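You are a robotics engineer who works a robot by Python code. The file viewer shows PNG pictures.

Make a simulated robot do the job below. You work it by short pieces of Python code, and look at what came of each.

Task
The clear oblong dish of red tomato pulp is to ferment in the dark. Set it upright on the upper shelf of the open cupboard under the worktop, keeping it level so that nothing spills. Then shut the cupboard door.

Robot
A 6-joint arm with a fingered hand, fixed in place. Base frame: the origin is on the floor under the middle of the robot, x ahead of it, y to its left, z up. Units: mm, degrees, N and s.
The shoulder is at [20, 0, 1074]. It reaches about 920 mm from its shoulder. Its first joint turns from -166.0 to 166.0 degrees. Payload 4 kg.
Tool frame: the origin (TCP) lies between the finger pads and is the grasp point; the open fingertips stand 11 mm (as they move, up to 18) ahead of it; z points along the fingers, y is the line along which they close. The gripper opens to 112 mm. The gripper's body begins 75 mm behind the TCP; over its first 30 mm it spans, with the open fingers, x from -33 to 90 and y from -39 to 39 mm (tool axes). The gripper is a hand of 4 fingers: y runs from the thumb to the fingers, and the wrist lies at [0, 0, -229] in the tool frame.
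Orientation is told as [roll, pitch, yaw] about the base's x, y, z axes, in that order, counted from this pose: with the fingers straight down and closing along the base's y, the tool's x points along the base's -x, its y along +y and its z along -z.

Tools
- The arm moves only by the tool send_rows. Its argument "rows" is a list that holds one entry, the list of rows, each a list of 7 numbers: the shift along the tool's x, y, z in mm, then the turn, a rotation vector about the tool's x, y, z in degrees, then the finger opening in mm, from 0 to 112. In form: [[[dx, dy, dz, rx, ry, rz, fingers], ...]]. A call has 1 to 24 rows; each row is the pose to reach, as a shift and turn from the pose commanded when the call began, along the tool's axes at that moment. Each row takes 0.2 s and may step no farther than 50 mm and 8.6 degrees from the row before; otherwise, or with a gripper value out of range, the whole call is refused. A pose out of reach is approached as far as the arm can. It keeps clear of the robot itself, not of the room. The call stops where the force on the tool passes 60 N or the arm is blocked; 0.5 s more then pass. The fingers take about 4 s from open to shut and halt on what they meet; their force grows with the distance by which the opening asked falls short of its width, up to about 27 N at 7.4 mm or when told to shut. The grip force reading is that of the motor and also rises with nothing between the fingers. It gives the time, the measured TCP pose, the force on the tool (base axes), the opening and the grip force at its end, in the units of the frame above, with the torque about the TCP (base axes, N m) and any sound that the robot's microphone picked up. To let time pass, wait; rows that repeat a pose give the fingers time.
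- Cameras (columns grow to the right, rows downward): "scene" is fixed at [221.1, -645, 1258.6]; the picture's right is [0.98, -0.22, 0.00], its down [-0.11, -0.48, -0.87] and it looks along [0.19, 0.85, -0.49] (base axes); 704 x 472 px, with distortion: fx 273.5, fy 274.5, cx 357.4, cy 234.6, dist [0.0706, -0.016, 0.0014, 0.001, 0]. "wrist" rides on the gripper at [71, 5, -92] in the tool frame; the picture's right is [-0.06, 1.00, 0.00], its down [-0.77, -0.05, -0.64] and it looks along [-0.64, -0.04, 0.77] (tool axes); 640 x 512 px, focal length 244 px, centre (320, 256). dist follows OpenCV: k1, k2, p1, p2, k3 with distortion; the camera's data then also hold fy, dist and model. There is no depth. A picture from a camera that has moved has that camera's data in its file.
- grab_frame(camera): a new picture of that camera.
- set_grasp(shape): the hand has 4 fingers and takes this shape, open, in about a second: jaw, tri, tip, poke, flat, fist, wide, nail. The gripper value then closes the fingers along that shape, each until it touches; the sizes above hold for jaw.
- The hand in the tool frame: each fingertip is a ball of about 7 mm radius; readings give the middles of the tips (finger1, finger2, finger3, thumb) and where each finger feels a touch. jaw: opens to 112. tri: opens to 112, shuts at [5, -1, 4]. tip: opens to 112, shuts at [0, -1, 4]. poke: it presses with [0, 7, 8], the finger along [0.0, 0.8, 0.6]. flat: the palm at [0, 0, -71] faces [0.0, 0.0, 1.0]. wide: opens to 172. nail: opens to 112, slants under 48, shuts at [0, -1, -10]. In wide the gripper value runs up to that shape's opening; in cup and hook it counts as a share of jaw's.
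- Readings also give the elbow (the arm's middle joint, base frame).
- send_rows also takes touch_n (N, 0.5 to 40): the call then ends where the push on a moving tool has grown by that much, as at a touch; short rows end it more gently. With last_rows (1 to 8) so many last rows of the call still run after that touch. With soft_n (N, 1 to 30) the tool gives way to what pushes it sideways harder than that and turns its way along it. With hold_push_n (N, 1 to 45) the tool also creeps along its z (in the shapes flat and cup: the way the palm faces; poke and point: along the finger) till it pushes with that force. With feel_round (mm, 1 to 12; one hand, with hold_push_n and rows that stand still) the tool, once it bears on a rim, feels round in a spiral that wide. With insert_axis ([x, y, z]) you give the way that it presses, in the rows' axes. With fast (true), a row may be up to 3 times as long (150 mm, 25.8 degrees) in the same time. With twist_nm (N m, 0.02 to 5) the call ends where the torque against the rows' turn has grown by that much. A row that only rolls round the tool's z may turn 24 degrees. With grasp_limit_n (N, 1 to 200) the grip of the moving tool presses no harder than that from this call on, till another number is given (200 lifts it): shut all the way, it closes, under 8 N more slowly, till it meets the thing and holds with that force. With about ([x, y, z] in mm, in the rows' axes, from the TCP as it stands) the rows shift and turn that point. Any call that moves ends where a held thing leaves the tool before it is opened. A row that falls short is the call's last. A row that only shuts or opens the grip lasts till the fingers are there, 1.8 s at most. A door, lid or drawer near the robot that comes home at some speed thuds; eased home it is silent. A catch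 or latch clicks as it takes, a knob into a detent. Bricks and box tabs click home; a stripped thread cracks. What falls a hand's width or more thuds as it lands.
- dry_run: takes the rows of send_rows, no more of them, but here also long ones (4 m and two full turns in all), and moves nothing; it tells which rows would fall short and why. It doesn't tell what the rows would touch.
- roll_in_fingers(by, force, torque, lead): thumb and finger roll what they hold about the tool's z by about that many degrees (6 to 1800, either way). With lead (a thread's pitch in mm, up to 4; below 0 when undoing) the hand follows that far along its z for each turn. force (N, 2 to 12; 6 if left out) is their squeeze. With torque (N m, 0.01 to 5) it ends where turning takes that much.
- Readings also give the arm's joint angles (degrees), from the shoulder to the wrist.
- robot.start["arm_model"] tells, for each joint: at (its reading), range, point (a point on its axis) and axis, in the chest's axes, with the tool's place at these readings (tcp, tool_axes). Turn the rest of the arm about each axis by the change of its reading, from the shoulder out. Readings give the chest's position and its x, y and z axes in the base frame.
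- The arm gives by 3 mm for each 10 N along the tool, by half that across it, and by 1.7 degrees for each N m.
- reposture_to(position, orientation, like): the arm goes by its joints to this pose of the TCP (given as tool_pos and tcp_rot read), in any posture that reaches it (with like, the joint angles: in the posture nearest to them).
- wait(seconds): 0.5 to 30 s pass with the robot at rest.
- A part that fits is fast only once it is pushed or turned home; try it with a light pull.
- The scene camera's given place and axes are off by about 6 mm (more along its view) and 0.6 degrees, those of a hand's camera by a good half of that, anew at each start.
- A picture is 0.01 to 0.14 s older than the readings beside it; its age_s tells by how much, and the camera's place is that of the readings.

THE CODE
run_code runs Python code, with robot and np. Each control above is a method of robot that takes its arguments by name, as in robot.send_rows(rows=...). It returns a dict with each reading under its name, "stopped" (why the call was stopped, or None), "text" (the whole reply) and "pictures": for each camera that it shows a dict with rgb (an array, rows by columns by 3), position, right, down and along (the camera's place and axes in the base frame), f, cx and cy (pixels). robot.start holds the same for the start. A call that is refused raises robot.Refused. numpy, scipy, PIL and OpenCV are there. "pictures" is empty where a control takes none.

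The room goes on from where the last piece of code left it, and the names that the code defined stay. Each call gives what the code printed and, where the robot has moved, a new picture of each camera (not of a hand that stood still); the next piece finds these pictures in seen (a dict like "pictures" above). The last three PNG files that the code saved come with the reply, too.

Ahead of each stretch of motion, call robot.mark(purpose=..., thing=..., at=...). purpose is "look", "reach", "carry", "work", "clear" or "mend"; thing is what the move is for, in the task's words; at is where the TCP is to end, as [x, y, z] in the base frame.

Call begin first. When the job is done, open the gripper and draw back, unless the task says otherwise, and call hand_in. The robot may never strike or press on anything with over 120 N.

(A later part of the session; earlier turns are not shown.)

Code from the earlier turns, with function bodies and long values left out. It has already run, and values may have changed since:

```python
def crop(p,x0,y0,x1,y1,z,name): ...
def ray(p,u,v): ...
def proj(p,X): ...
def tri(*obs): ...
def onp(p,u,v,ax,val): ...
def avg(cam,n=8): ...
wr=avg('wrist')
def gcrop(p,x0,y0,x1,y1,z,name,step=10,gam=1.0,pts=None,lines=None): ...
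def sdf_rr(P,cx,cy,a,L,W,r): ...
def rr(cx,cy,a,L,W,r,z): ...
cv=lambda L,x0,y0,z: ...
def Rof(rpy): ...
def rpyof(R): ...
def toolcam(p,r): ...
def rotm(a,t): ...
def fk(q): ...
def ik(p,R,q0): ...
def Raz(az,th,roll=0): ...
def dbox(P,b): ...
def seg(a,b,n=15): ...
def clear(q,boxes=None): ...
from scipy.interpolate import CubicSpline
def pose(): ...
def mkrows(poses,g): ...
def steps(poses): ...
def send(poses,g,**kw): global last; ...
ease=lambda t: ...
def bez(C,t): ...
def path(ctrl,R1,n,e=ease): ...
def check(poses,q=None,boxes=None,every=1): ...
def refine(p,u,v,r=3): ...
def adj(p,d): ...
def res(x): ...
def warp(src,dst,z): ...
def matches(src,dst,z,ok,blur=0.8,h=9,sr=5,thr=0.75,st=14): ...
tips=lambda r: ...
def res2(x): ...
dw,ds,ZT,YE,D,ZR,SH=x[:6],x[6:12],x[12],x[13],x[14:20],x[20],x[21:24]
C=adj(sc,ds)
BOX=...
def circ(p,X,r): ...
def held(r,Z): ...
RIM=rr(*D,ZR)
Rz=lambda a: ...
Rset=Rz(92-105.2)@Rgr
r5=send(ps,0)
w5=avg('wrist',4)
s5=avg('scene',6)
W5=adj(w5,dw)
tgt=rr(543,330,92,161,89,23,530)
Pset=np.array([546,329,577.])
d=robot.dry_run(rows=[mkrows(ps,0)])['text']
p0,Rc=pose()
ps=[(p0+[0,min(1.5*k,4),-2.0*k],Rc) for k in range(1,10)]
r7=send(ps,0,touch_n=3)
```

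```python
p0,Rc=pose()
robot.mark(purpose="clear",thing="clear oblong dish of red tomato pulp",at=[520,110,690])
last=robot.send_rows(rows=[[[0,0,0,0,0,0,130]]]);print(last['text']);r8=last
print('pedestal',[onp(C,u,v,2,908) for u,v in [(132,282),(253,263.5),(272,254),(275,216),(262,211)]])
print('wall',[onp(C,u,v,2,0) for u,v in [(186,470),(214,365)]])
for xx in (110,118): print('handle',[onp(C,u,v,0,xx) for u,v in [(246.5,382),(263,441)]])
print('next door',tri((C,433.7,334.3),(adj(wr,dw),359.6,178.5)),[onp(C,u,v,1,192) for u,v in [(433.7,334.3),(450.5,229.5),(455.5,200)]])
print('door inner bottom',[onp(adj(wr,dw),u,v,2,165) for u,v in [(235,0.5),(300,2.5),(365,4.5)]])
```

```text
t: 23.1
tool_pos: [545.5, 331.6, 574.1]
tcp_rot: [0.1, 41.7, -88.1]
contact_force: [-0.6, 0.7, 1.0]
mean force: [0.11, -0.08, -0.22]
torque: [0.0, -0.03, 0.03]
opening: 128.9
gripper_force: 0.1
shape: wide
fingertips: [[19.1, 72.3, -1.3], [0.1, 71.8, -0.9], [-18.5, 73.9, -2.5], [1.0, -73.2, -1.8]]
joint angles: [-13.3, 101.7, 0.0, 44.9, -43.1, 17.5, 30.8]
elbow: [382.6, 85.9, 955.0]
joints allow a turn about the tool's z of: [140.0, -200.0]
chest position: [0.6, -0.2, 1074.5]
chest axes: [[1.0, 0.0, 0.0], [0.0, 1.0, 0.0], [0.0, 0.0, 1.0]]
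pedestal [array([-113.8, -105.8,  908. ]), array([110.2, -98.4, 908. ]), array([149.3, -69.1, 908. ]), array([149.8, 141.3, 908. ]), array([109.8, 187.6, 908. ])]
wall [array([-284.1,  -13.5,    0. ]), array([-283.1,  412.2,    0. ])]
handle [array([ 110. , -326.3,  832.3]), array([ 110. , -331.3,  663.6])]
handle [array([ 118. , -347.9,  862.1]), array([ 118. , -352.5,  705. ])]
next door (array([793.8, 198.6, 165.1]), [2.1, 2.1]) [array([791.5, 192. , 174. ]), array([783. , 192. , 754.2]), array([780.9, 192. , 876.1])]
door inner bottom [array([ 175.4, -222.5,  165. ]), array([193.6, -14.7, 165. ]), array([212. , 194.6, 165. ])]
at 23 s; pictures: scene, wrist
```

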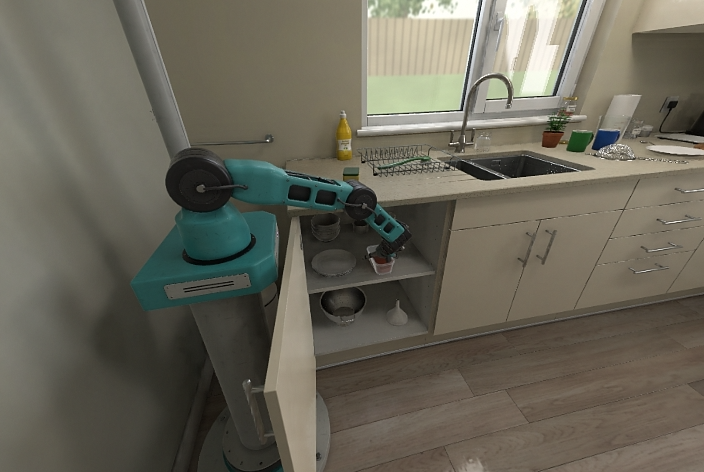

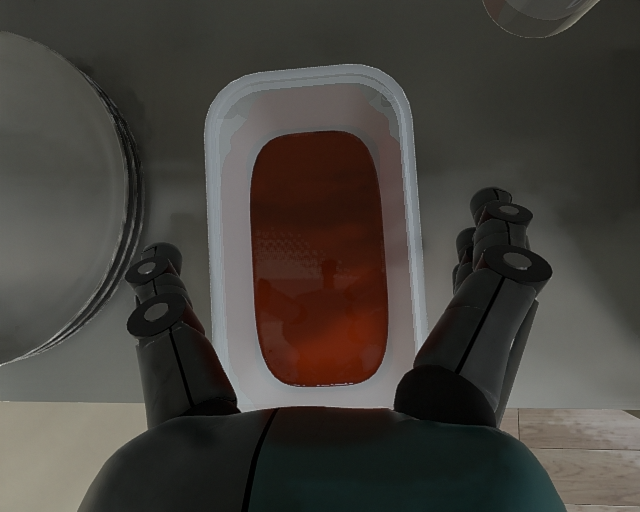

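```python
def spl(W,n,na,nd):
    W=np.array(W,float);t=np.r_[0,np.cumsum(np.linalg.norm(np.diff(W[:,:3],axis=0),axis=1))]
    cs=CubicSpline(t,W,bc_type='natural');tt=np.linspace(0,t[-1],1000);X=cs(tt)
    L=np.r_[0,np.cumsum(np.linalg.norm(np.diff(X[:,:3],axis=0),axis=1))]
    k=np.arange(n)+0.5;v=np.minimum(1,np.minimum(k/na,(n-k)/nd));sv=np.cumsum(v)/v.sum()*L[-1]
    Y=cs(np.interp(sv,L,tt));return [(y[:3],Raz(y[3],y[4])) for y in Y]
p0,Rc=pose()
W=[[*p0,91.9,48.3],[545,290,608,91.7,48.2],[520,160,665,87,47.5],[400,-50,805,68,46],[255,-180,925,51,45],[125,-234,935,42,45]]
ps=spl(W,24,7,4);print(steps(ps));q=check(ps,every=2)
HS=np.array([[x,y,z] for x in(-19,19) for y,z in[(72,-2),(-72,-2),(0,4),(55,-45),(-55,-45)]]+[[-50,0,-80],[-50,0,-110]])
for p,R in ps:
    Z=HS@R.T+p;print(p,min((round(float(dbox(Z,b).min())-8),n) for n,b in BOX.items()))
G=[130 if p[1]>215 else 14 for p,R in ps];print(G)
print(robot.dry_run(rows=[mkrows(ps,G)])['text'])
H=np.array([200.,201.])
def doorpt(a,R,off,z):
    a=np.radians(a);u=np.array([np.cos(a),-np.sin(a)]);n=np.array([-np.sin(a),-np.cos(a)])
    return np.r_[H+R*u+(9+off)*n,z]
B2={k:v for k,v in BOX.items() if k!='door'};B2['ped']=([-120,-140,820],[150,190,925])
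arc=[(doorpt(a,430,26,828),Raz(np.interp(a,[0,95],[78,42]),np.interp(a,[0,95],[38,45]))) for a in np.linspace(97,0,12)]
check(arc,q,B2);
```

```text
(np.float64(46.12101750461135), np.float64(3.4352297603790993))
0 [545.5 329.1 576.3] [-13.  101.    0.   46.6 -43.   17.   30. ] 0.0 {'upper': (102, 'top'), 'fore': (71, 'top'), 'w': (106, 'top'), 'hand': (102, 'shelf'), 'cam': (161, 'rail')}
2 [545.6 309.2 593.5] [-11.   96.8   0.   54.1 -43.1  15.7  26.3] 0.0 {'upper': (128, 'top'), 'fore': (83, 'top'), 'w': (102, 'top'), 'hand': (111, 'rail'), 'cam': (144, 'rail')}
4 [542.9 265.5 622.6] [ -6.4  90.4   0.   65.9 -43.3  14.1  19.9] 0.0 {'upper': (170, 'door'), 'fore': (118, 'top'), 'w': (109, 'top'), 'hand': (110, 'top'), 'cam': (115, 'rail')}
6 [529.6 193.6 652.4] [  1.5  83.7   0.   80.1 -43.5  12.1  10.9] 0.0 {'upper': (193, 'door'), 'fore': (185, 'top'), 'w': (147, 'top'), 'hand': (141, 'top'), 'cam': (90, 'rail')}
8 [502.2 112.5 686.5] [ 11.7  76.9   0.   94.8 -43.4   9.9   1.5] 0.0 {'upper': (206, 'door'), 'fore': (248, 'door'), 'w': (216, 'top'), 'hand': (179, 'top'), 'cam': (105, 'top')}
10 [464.6  40.5 730. ] [ 22.5  69.5   0.  108.7 -43.    8.4  -6.3] 0.0 {'upper': (218, 'door'), 'fore': (207, 'door'), 'w': (207, 'door'), 'hand': (208, 'top'), 'cam': (150, 'top')}
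12 [420.9 -23.2 780.4] [ 34.1  61.4   0.  120.7 -42.5   8.9 -12.5] 0.0 {'upper': (226, 'door'), 'fore': (174, 'door'), 'w': (166, 'door'), 'hand': (166, 'door'), 'cam': (207, 'door')}
14 [374.3 -80.8 835.3] [ 46.5  52.5   0.  129.5 -42.   12.9 -16.6] 0.0 {'upper': (228, 'door'), 'fore': (181, 'door'), 'w': (146, 'door'), 'hand': (128, 'door'), 'cam': (174, 'door')}
16 [ 321.1 -134.1  888.3] [ 60.2  43.4   0.  134.8 -41.7  20.5 -19.1] 0.0 {'upper': (228, 'door'), 'fore': (225, 'door'), 'w': (168, 'door'), 'hand': (97, 'door'), 'cam': (163, 'door')}
18 [ 252.1 -181.6  925.9] [ 75.9  36.5   0.  137.3 -40.8  29.8 -23.3] 0.0 {'upper': (228, 'door'), 'fore': (266, 'door'), 'w': (204, 'door'), 'hand': (95, 'door'), 'cam': (168, 'door')}
20 [ 173.7 -216.2  935.5] [ 91.5  34.5   0.  137.1 -37.9  37.8 -30.8] 0.0 {'upper': (228, 'door'), 'fore': (304, 'door'), 'w': (230, 'door'), 'hand': (105, 'door'), 'cam': (175, 'door')}
22 [ 130.4 -232.   935.1] [ 99.4  34.7   0.  135.4 -36.1  42.  -34.8] 0.0 {'upper': (228, 'door'), 'fore': (327, 'door'), 'w': (252, 'door'), 'hand': (117, 'door'), 'cam': (177, 'door')}
23 [ 125. -234.  935.] [100.3  34.8   0.  135.1 -35.9  42.5 -35.3] 0.0 {'upper': (228, 'door'), 'fore': (330, 'door'), 'w': (255, 'door'), 'hand': (120, 'door'), 'cam': (177, 'door')}
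[545.5 329.1 576.3] (23, 'shelf')
[545.6 321.7 582.8] (29, 'shelf')
[545.6 309.2 593.5] (40, 'shelf')
[545.  290.8 607.4] (54, 'shelf')
[542.9 265.5 622.6] (69, 'shelf')
[538.1 232.8 637.6] (84, 'shelf')
[529.6 193.6 652.4] (109, 'shelf')
[517.4 152.  668.2] (144, 'shelf')
[502.2 112.5 686.5] (161, 'rail')
[484.4  75.3 707.2] (161, 'top')
[464.6  40.5 730. ] (168, 'door')
[443.3   7.7 754.5] (147, 'door')
[420.9 -23.2 780.4] (125, 'door')
[397.9 -52.6 807.5] (103, 'door')
[374.3 -80.8 835.3] (80, 'door')
[ 349.1 -108.   862.7] (56, 'door')
[ 321.1 -134.1  888.3] (29, 'door')
[ 289.  -158.9  910.3] (8, 'door')
[ 252.1 -181.6  925.9] (22, 'door')
[ 211.1 -201.1  933.5] (25, 'door')
[ 173.7 -216.2  935.5] (27, 'door')
[ 146.7 -226.2  935.4] (28, 'door')
[ 130.4 -232.   935.1] (31, 'door')
[ 125. -234.  935.] (31, 'door')
[130, 130, 130, 130, 130, 130, 14, 14, 14, 14, 14, 14, 14, 14, 14, 14, 14, 14, 14, 14, 14, 14, 14, 14]
every row is in reach
fingertips at the last pose, as now bent (base frame): [[184.0, -279.0, 950.0], [174.0, -288.0, 937.0], [165.0, -299.0, 924.0], [76.0, -181.0, 938.0]]
0 [ 112.9 -221.5  828. ] [101.3  52.    0.  135.3 -28.6  28.1 -47.8] 0.0 {'upper': (150, 'ped'), 'fore': (232, 'ped'), 'w': (200, 'ped'), 'hand': (117, 'ped'), 'cam': (101, 'ped')}
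1 [ 178.7 -229.9  828. ] [ 90.3  53.    0.  132.1 -34.2  26.  -38.3] 0.0 {'upper': (150, 'ped'), 'fore': (245, 'ped'), 'w': (214, 'ped'), 'hand': (127, 'ped'), 'cam': (111, 'ped')}
2 [ 245.  -228.1  828. ] [ 79.6  54.2   0.  127.6 -39.   24.7 -29.3] 0.0 {'upper': (150, 'ped'), 'fore': (252, 'ped'), 'w': (219, 'ped'), 'hand': (141, 'ped'), 'cam': (139, 'ped')}
3 [ 310.2 -216.1  828. ] [ 69.6  55.5   0.  122.4 -43.   23.5 -20.7] 0.0 {'upper': (150, 'ped'), 'fore': (251, 'ped'), 'w': (222, 'ped'), 'hand': (173, 'ped'), 'cam': (181, 'ped')}
4 [ 372.9 -194.3  828. ] [ 60.2  57.1   0.  116.5 -46.4  22.5 -12.5] 0.0 {'upper': (150, 'ped'), 'fore': (252, 'ped'), 'w': (236, 'ped'), 'hand': (213, 'ped'), 'cam': (228, 'ped')}
5 [ 431.4 -163.1  828. ] [ 51.4  58.9   0.  110.3 -49.1  21.6  -4.8] 0.0 {'upper': (150, 'ped'), 'fore': (263, 'ped'), 'w': (258, 'ped'), 'hand': (251, 'ped'), 'cam': (278, 'ped')}
6 [ 484.5 -123.3  828. ] [ 43.1  60.8   0.  103.8 -51.2  20.8   2.6] 0.0 {'upper': (150, 'ped'), 'fore': (281, 'ped'), 'w': (282, 'ped'), 'hand': (289, 'ped'), 'cam': (323, 'top')}
7 [530.8 -75.9 828. ] [ 35.3  62.9   0.   97.2 -52.8  20.2   9.4] 0.0 {'upper': (150, 'ped'), 'fore': (300, 'ped'), 'w': (306, 'ped'), 'hand': (299, 'top'), 'cam': (277, 'top')}
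8 [569.4 -21.9 828. ] [ 27.9  65.    0.   90.6 -54.1  19.7  15.9] 0.0 {'upper': (150, 'ped'), 'fore': (318, 'ped'), 'w': (334, 'ped'), 'hand': (247, 'top'), 'cam': (226, 'top')}
9 [599.2  37.4 828. ] [ 20.8  67.2   0.   84.1 -55.   19.2  21.8] 0.0 {'upper': (150, 'ped'), 'fore': (334, 'ped'), 'w': (309, 'top'), 'hand': (190, 'top'), 'cam': (169, 'top')}
10 [619.6 100.5 828. ] [ 14.   69.4   0.   78.  -55.5  18.8  27.2] 0.0 {'upper': (150, 'ped'), 'fore': (315, 'top'), 'w': (251, 'top'), 'hand': (128, 'top'), 'cam': (110, 'top')}
11 [630. 166. 828.] [  7.5  71.5   0.   72.3 -55.8  18.3  32.1] 0.0 {'upper': (150, 'ped'), 'fore': (260, 'top'), 'w': (191, 'top'), 'hand': (65, 'top'), 'cam': (54, 'top')}
at 23 s; pictures: scene, wrist
```

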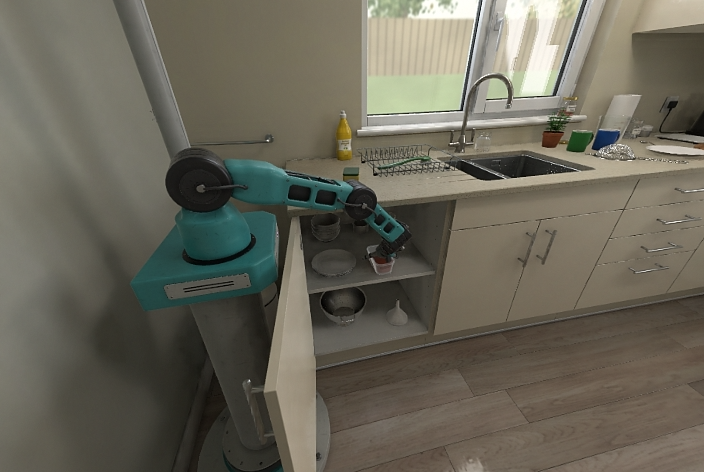

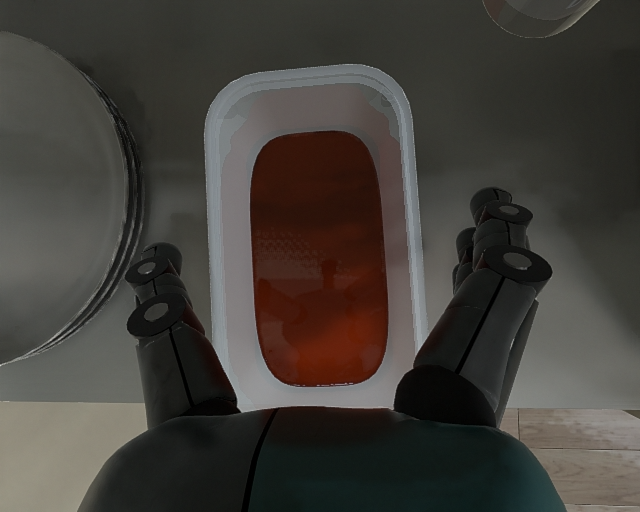

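```python
W=[[*p0,91.9,48.3],[545,290,608,91.7,48.2],[520,160,670,87,47.5],[405,-45,820,68,46],[262,-178,938,51,45],[118,-238,930,42,45]]
ps=spl(W,24,7,4);print(steps(ps))
print(min(min(float(dbox(HS@R.T+p,b).min())-8 for b in BOX.values()) for p,R in ps))
G=[130 if p[1]>215 else 14 for p,R in ps]
d=robot.dry_run(rows=[mkrows(ps,G)])['text'];print(d)
if 'every row is in reach' in d:
    robot.mark(purpose="reach",thing="cupboard door",at=[113,-232,830])
    r9=send(ps,G)
    w9=avg('wrist',4);s9=avg('scene',6);W9=adj(w9,dw)
    gcrop(W9,0,0,640,512,2,'a.png',step=40,gam=0.8,lines=[[doorpt(95,R,0,880) for R in (200,580)],[doorpt(95,R,-18,880) for R in (200,580)]])
    gcrop(adj(s9,ds),290,190,470,320,6,'b.png',step=20,gam=0.7,lines=[held(r7,RIM)])
```

```text
(np.float64(47.02341865378008), np.float64(3.5163075420063947))
22.68973243115795
every row is in reach
fingertips at the last pose, as now bent (base frame): [[177.0, -283.0, 945.0], [167.0, -292.0, 932.0], [158.0, -303.0, 919.0], [70.0, -185.0, 933.0]]
t: 28.4
tool_pos: [119.3, -237.1, 932.4]
tcp_rot: [-0.3, 45.2, -138.0]
contact_force: [-0.3, 0.4, 1.1]
torque: [0.02, 0.0, -0.01]
opening: 13.1
gripper_force: 0.0
shape: wide
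fingertips: [[19.4, 12.3, 4.4], [-0.3, 12.7, 4.6], [-19.0, 13.8, 4.0], [0.1, -15.1, 3.0]]
joint angles: [100.8, 35.7, 0.0, 133.9, -35.7, 43.3, -35.7]
elbow: [-26.7, -253.9, 1367.0]
joints allow a turn about the tool's z of: [200.0, -130.0]
chest position: [0.6, -0.2, 1074.5]
chest axes: [[1.0, 0.0, 0.0], [0.0, 1.0, 0.0], [0.0, 0.0, 1.0]]
at 28 s; pictures: scene, wrist, a.png, b.png
```

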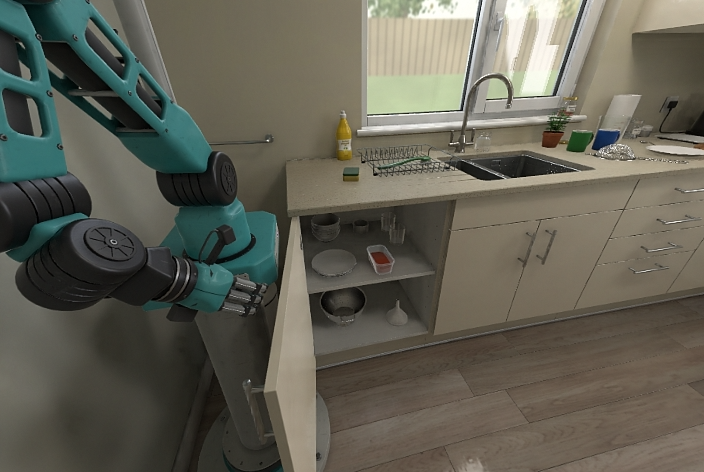

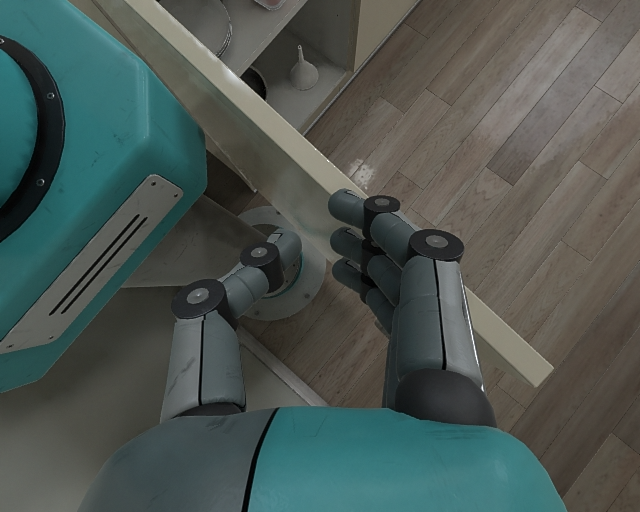

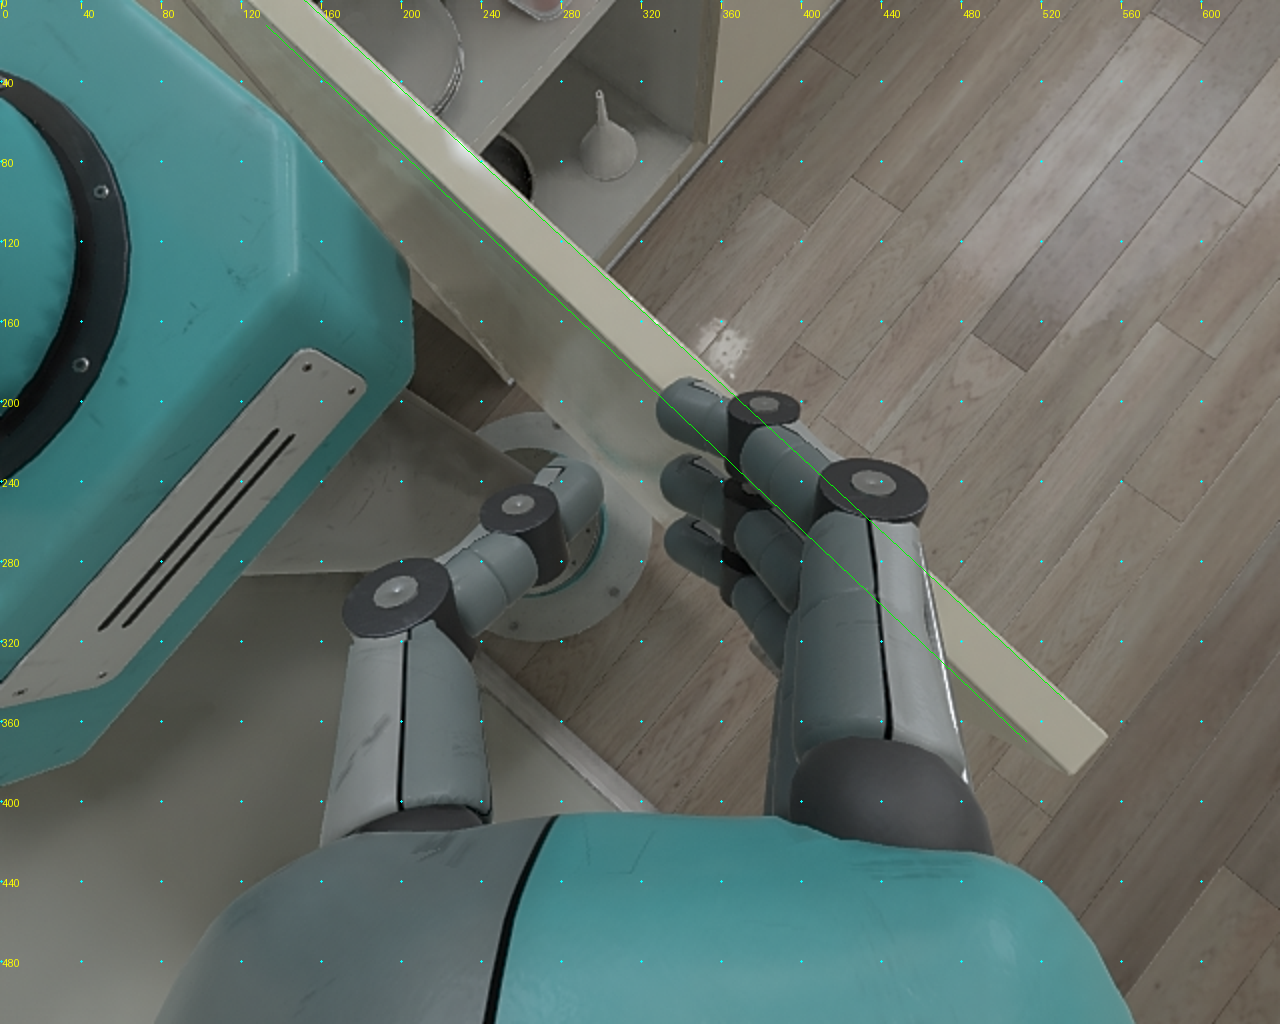

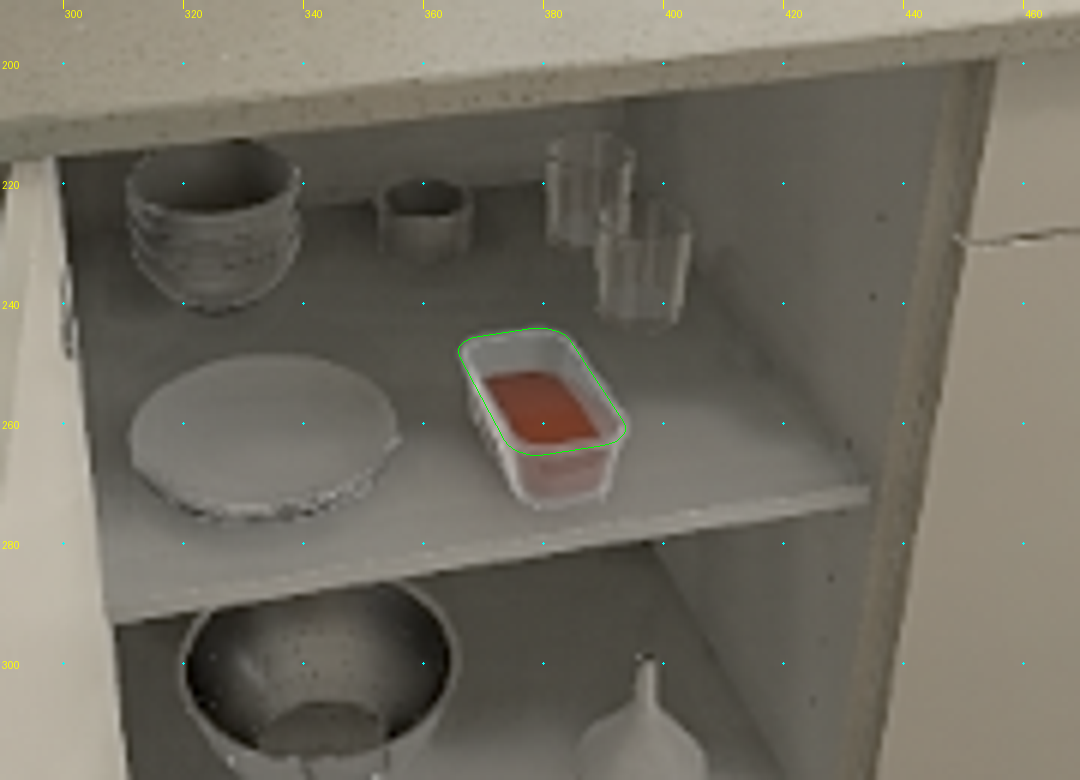

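```python
print('door corner',tri((C,263.5,391.5),(W9,536,386.5)),tri((C,275.7,390),(W9,553.5,368)))
print('next door',tri((C,433.7,334.3),(adj(wr,dw),359.6,178.5),(W9,354,71)))
wc=toolcam(W9,r9)
J=[onp(wc,u,v,0,27.5) for u,v in [(381.5,201.5),(436,241)]];T=[onp(wc,u,v,0,9.5) for u,v in [(258.5,251.5),(197.5,295.5)]];print(J,T)
SP=[[x,12.7,4.5,7] for x in(-19,0,19)]+[[0,-15,3,7.5]]+[[x,j[1],j[2],9] for x in(-19,0,20) for j in J]+[[0,j[1],j[2],9.5] for j in T]
SP=np.array(SP)
BD=np.array([[x,y,-80,10] for x in(-23,23) for y in(-29,29)]+[[82,y,-98,20] for y in(-8,18)]+[[-42,y,z,10] for y in(-10,10) for z in(-86,-105)]+[[x,36,-55,10] for x in(-19,19)])
def dn(a): a=np.radians(a);return np.array([-np.sin(a),-np.cos(a),0])
def supp(S,R,a): v=-(S[:,:3]@R.T)@dn(a)+S[:,3];return v.max(),v.argmax()
def Rd(a): return Raz(np.interp(a,[0,95],[80,42]),np.interp(a,[0,95],[37,45]))
def dpose(a,z=826,extra=0): R=Rd(a);return doorpt(a,430,supp(SP,R,a)[0]+extra,z),R
for a in (95,70,45,20,5,0):
    p,R=dpose(a);A_=np.r_[SP,BD];Z=A_[:,:3]@R.T+p
    hd=np.array([doorpt(a,550,32,z) for z in np.linspace(690,865,20)])
    print(a,p,supp(SP,R,a),supp(BD,R,a),'worktop',(dbox(Z,BOX['top'])-A_[:,3]).min().round(),'handle',(np.linalg.norm(Z[:,None]-hd,axis=2).min(1)-A_[:,3]-6).min().round())
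```

```text
door corner (array([ 144.7, -386.2,  885.9]), [4.3, 4.3]) (array([ 160.6, -388.3,  885.3]), [4.7, 4.7])
next door (array([794.2, 199.2, 162.7]), [2.8, 1.6, 1.3])
[array([ 27.5,  25.2, -12.7]), array([ 27.5,  35.3, -37.2])] [array([  9.5, -22.4, -14.8]), array([  9.5, -38.6, -37.1])]
95 [ 122.7 -223.9  826. ] (np.float64(30.940475547178234), np.int64(8)) (np.float64(25.44843598661231), np.int64(5)) worktop 387.0 handle 38.0
70 [ 312.8 -215.5  826. ] (np.float64(27.493067924191788), np.int64(2)) (np.float64(15.985263745117983), np.int64(5)) worktop 374.0 handle 49.0
45 [ 479.4 -127.7  826. ] (np.float64(25.841256312811726), np.int64(2)) (np.float64(5.53585051491825), np.int64(5)) worktop 289.0 handle 62.0
20 [593.2  24.  826. ] (np.float64(22.822085270511163), np.int64(2)) (np.float64(-4.603231969955161), np.int64(5)) worktop 138.0 handle 69.0
5 [625.8 134.2 826. ] (np.float64(20.459108033757964), np.int64(2)) (np.float64(-6.818328049361824), np.int64(4)) worktop 46.0 handle 73.0
0 [630.  172.4 826. ] (np.float64(19.594699046102246), np.int64(2)) (np.float64(-7.088941651249609), np.int64(4)) worktop 23.0 handle 74.0
at 28 s; pictures: none, as the robot has not moved
```

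```python
p0,Rc=pose()
pa,Ra=dpose(95,z=829)
ts=[0.04,0.14,0.28,0.44,0.6,0.75,0.88,1.0]
ps=[(bez([p0,[112,-231,880],[106,-224,832],pa],t),Ra) for t in ts]
dv=np.array([1.0,1.5,2.0,2.5,3,3.4,3.6,3.6,3.6,3.6,3.4,3,2.5,1.9,1.2,0.5]);AA=95-np.cumsum(dv)
ps+=[dpose(a) for a in AA];print(AA[-1],steps(ps))
print(np.array([p for p,R in ps[:10]]))
d=robot.dry_run(rows=[mkrows(ps,14)])['text'];print(d)
if 'every row is in reach' in d:
    robot.mark(purpose="work",thing="cupboard door",at=[630,175,826])
    r10=send(ps,14)
    w10=avg('wrist',3);s10=avg('scene',4);W10=adj(w10,dw);a=AA[-1]
    LN=[[doorpt(a,R,0,884) for R in (200,590)],[doorpt(a,R,-18,884) for R in (200,590)]]
    gcrop(W10,0,0,640,512,2,'a.png',step=40,gam=0.8,lines=LN)
    gcrop(adj(s10,ds),200,100,620,472,3,'b.png',step=20,gam=0.7,lines=LN)
```

```text
54.699999999999996 (np.float64(27.85073575796295), np.float64(1.4715637503751278))
[[ 118.4 -236.4  926.1]
 [ 116.4 -234.5  910.8]
 [ 113.9 -231.9  890.3]
 [ 112.2 -229.2  869.2]
 [ 112.2 -226.8  851.6]
 [ 114.1 -225.1  839.1]
 [ 117.7 -224.2  832. ]
 [ 122.7 -223.9  829. ]
 [ 130.3 -225.2  826. ]
 [ 141.8 -226.9  826. ]]
every row is in reach
fingertips at the last pose, as now bent (base frame): [[439.0, -167.0, 835.0], [432.0, -177.0, 820.0], [426.0, -189.0, 807.0], [408.0, -163.0, 822.0]]
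t: 33.6
tool_pos: [419.8, -173.6, 823.0]
tcp_rot: [-0.2, 48.1, -122.1]
contact_force: [-0.3, -0.2, -0.6]
torque: [0.01, -0.06, 0.0]
opening: 13.1
gripper_force: 0.0
shape: wide
fingertips: [[18.9, 13.9, 4.6], [-0.3, 12.7, 4.6], [-19.0, 13.8, 4.0], [0.1, -15.1, 3.0]]
joint angles: [53.3, 59.4, 0.0, 110.3, -48.7, 22.8, -6.4]
elbow: [230.4, -282.8, 1241.0]
joints allow a turn about the tool's z of: [170.0, -160.0]
chest position: [0.6, -0.2, 1074.5]
chest axes: [[1.0, 0.0, 0.0], [0.0, 1.0, 0.0], [0.0, 0.0, 1.0]]
at 34 s; pictures: scene, wrist, a.png, b.png
```

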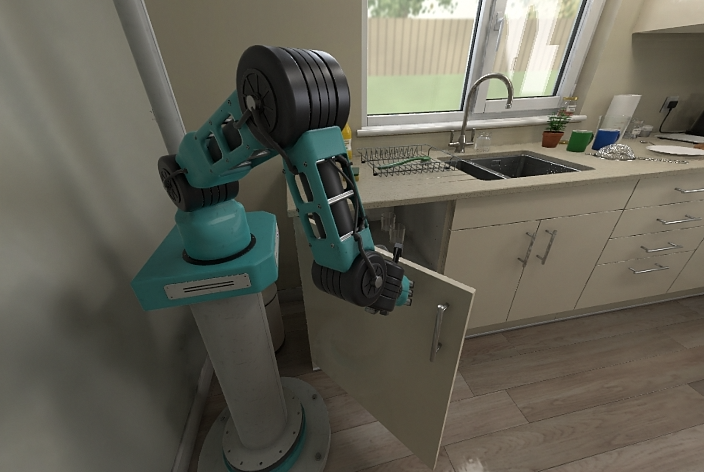

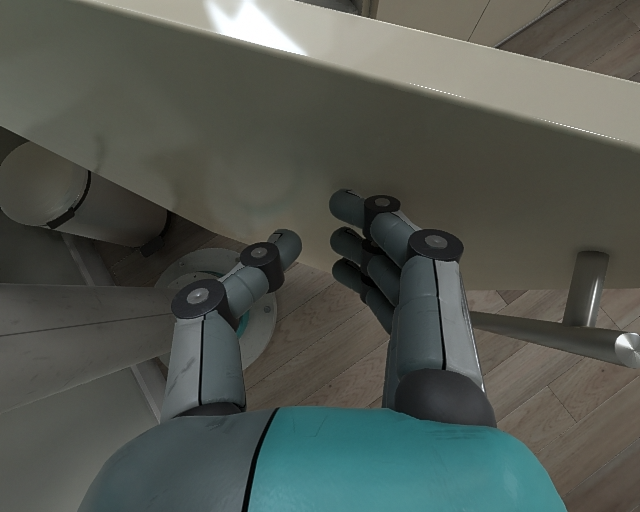

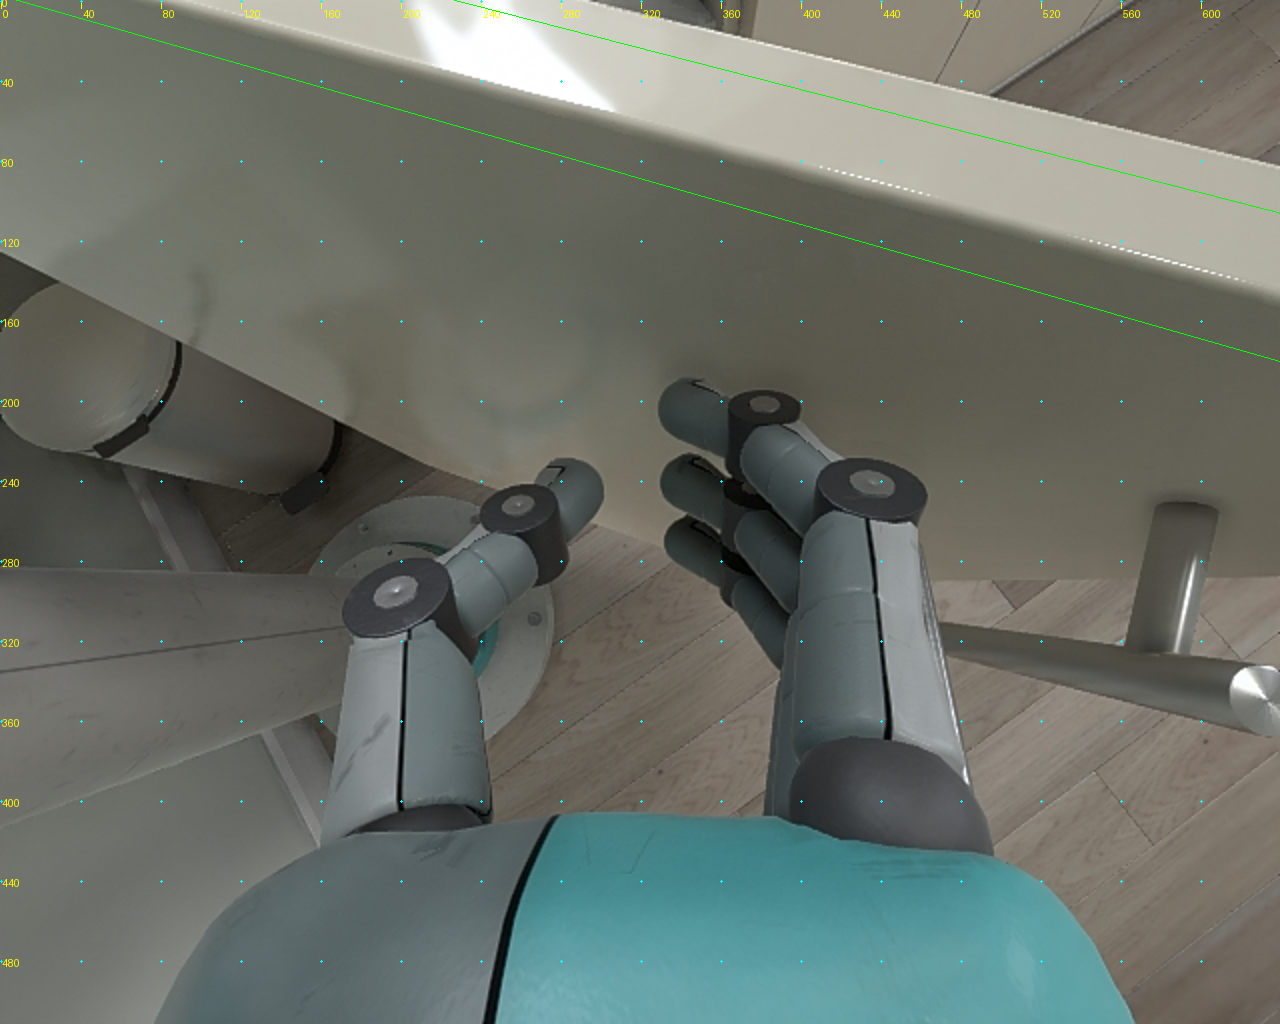

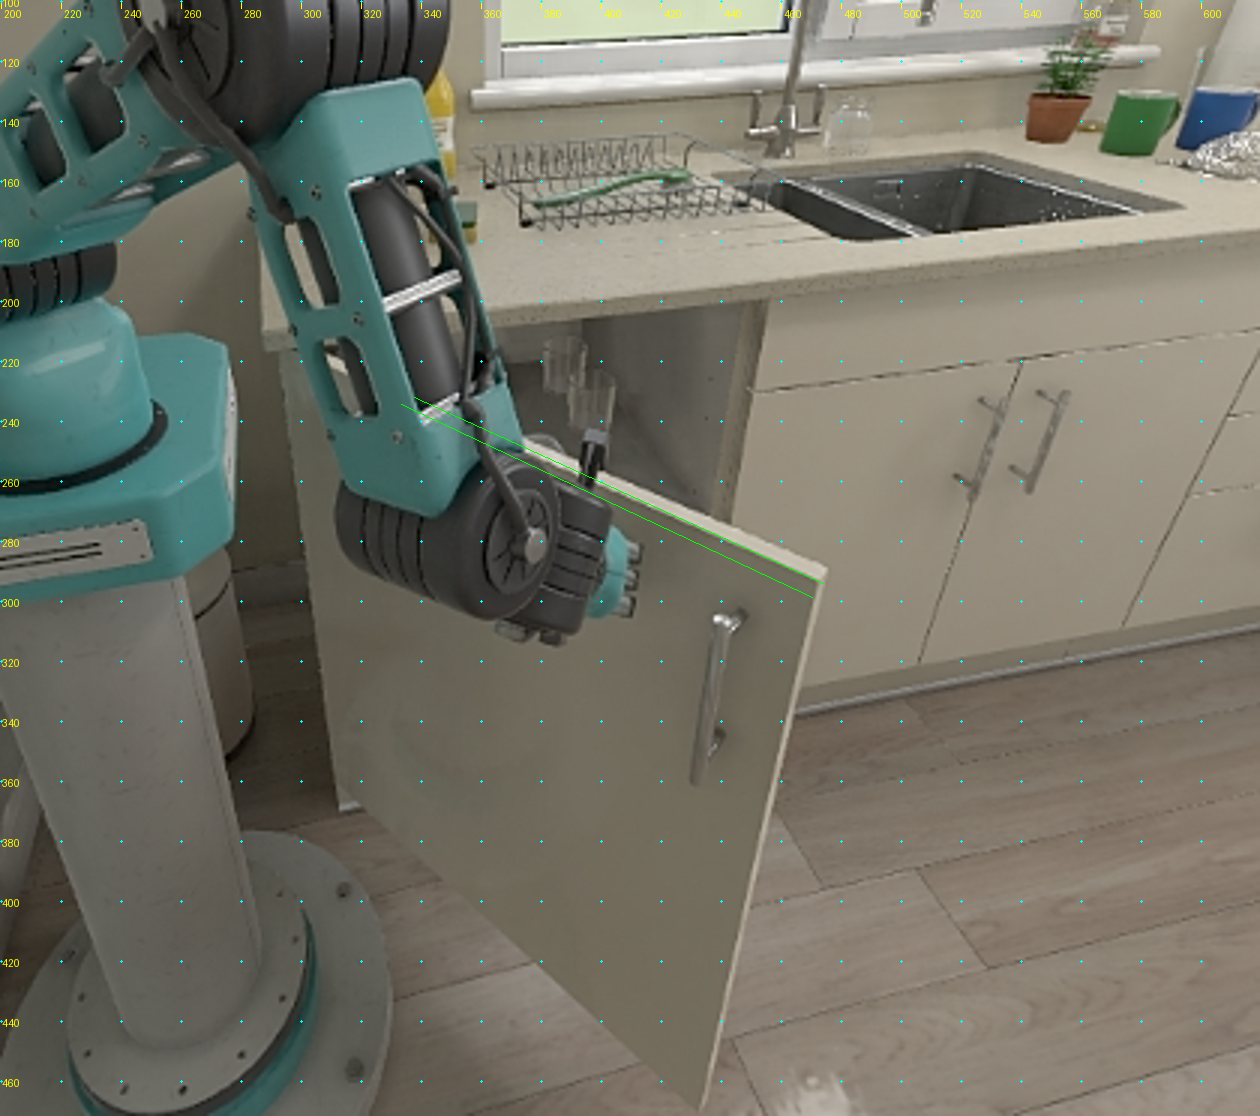

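```python
k=np.arange(22)+0.5;v=np.minimum(1,np.minimum(k/4,(22-k)/10));AA=54.7-np.cumsum(v)/v.sum()*(54.7-3.0)
ps=[dpose(a) for a in AA];print(steps(ps))
d=robot.dry_run(rows=[mkrows(ps,14)])['text'];print(d)
if 'every row is in reach' in d:
    r11=send(ps,14)
    w11=avg('wrist',3);s11=avg('scene',4);W11=adj(w11,dw);a=AA[-1]
    LN=[[doorpt(0,590,0,884),doorpt(0,590,0,165),doorpt(0,10,0,165)]]
    gcrop(adj(s11,ds),260,140,520,400,4,'b.png',step=20,gam=0.7,lines=LN)
```

```text
(np.float64(26.420853898972553), np.float64(1.408886166285772))
every row is in reach
fingertips at the last pose, as now bent (base frame): [[645.0, 162.0, 839.0], [642.0, 151.0, 823.0], [641.0, 138.0, 809.0], [614.0, 155.0, 825.0]]
t: 38.4
tool_pos: [626.9, 149.4, 825.9]
tcp_rot: [0.3, 52.7, -101.1]
contact_force: [-0.5, -0.3, -0.6]
torque: [-0.01, 0.02, 0.03]
opening: 13.8
gripper_force: 0.1
shape: wide
fingertips: [[18.7, 13.3, 3.5], [-0.3, 12.7, 4.6], [-19.0, 13.8, 4.0], [0.1, -15.1, 3.0]]
joint angles: [9.5, 72.4, 0.0, 70.9, -57.7, 20.0, 31.2]
elbow: [396.8, -64.6, 1155.9]
joints allow a turn about the tool's z of: [140.0, -200.0]
chest position: [0.6, -0.2, 1074.5]
chest axes: [[1.0, 0.0, 0.0], [0.0, 1.0, 0.0], [0.0, 0.0, 1.0]]
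heard: click
at 38 s; pictures: scene, wrist, b.png
```

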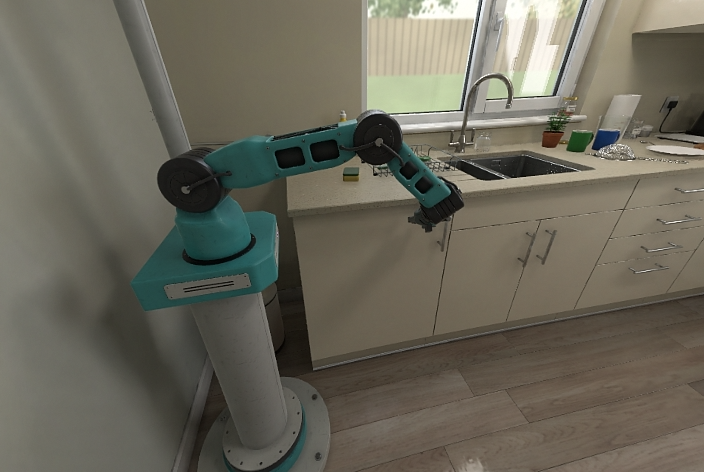

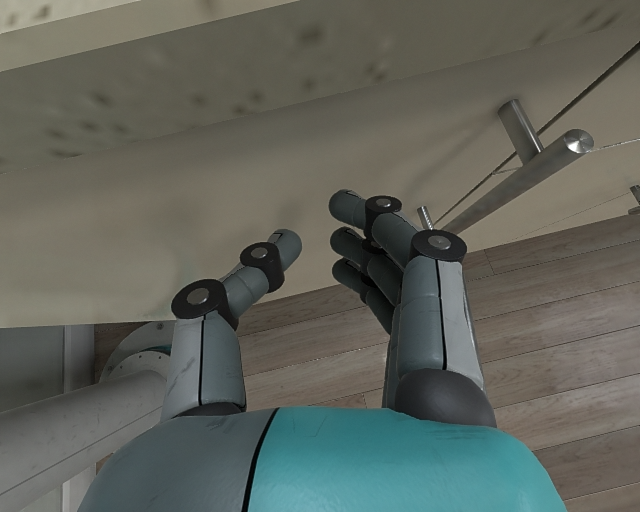

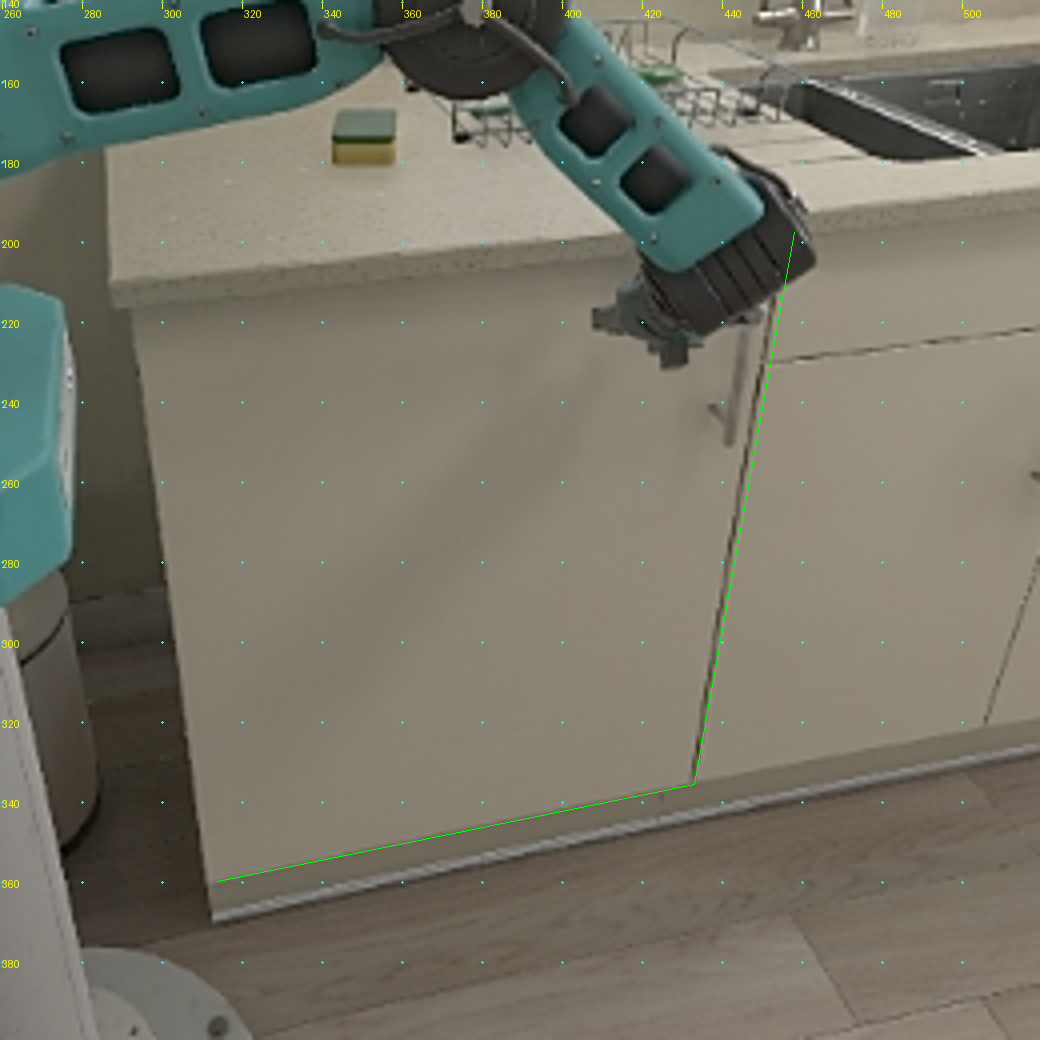

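```python
print('this door bottom',[onp(W11,u,v,2,165) for u,v in [(250,304),(325,285.5)]],'next',[onp(W11,u,v,2,165) for u,v in [(480,250),(600,221)]])
print('gap',[onp(W11,u,v,0,786) for u,v in [(636,45),(550,123),(470,193)]])
print('handle',tri((W11,578,141),(C,446,217)),tri((W11,420,208),(C,437.5,241)))
gcrop(W11,380,20,640,280,4,'a.png',step=20,gam=0.7)
gcrop(s11,390,290,480,360,10,'b.png',step=0,gam=0.7)
```

```text
this door bottom [array([380.1, 204.1, 165. ]), array([624.4, 204.9, 165. ])] next [array([1128.8,  198.1,  165. ]), array([1522.9,  197.6,  165. ])]
gap [array([786. , 198.8, 846.9]), array([786. , 197.7, 802.3]), array([786. , 197.6, 711.6])]
handle (array([741.5, 162.6, 834.3]), [9.1, 9.1]) (array([737.6, 196.4, 706.2]), [0.7, 0.7])
at 38 s; pictures: a.png, b.png
```

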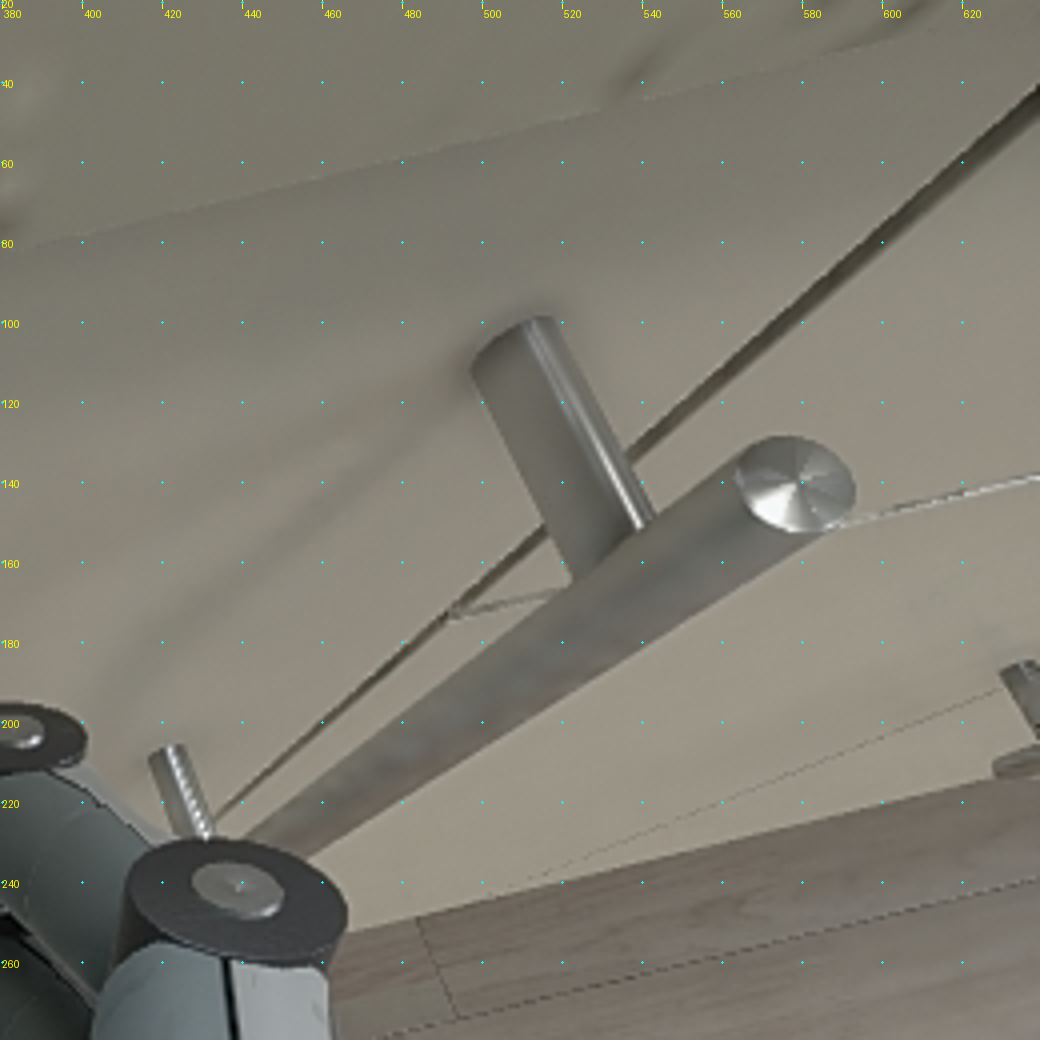

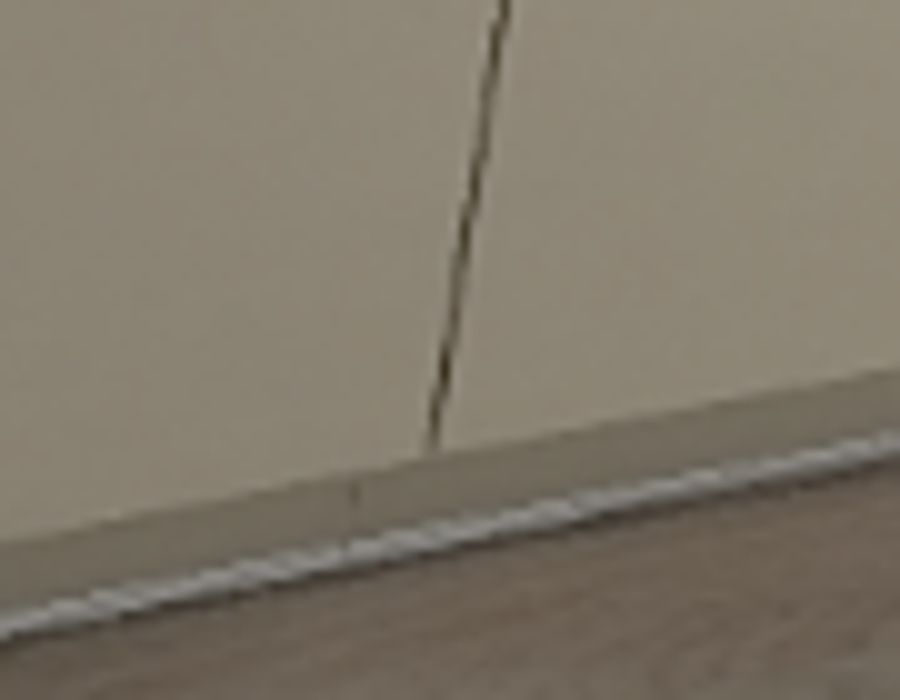

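```python
p0,Rc=pose();Pe=np.array([570,10,890.])
robot.mark(purpose="clear",thing="cupboard door",at=Pe.tolist())
ps=path([p0+[-20,-80,15],Pe],Rc,11);print(steps(ps))
r12=send(ps,[14,30]+[125]*9)
s12=avg('scene',4);crop(s12,0,0,704,472,2,'a.png')
```

```text
(np.float64(22.253376363671546), np.float64(3.1152652447141124e-15))
t: 41.1
tool_pos: [571.6, 9.7, 890.7]
tcp_rot: [0.2, 52.7, -101.1]
contact_force: [-0.6, -0.1, -0.3]
torque: [0.0, 0.01, 0.0]
opening: 123.4
gripper_force: 0.1
shape: wide
fingertips: [[18.7, 68.9, 0.2], [-0.5, 68.5, 1.1], [-19.3, 69.1, 0.8], [0.5, -70.9, -0.7]]
joint angles: [25.4, 62.3, 0.0, 83.3, -63.1, 30.1, 22.1]
elbow: [346.6, -155.8, 1221.0]
joints allow a turn about the tool's z of: [150.0, -190.0]
chest position: [0.6, -0.2, 1074.5]
chest axes: [[1.0, 0.0, 0.0], [0.0, 1.0, 0.0], [0.0, 0.0, 1.0]]
at 41 s; pictures: scene, wrist, a.png
```

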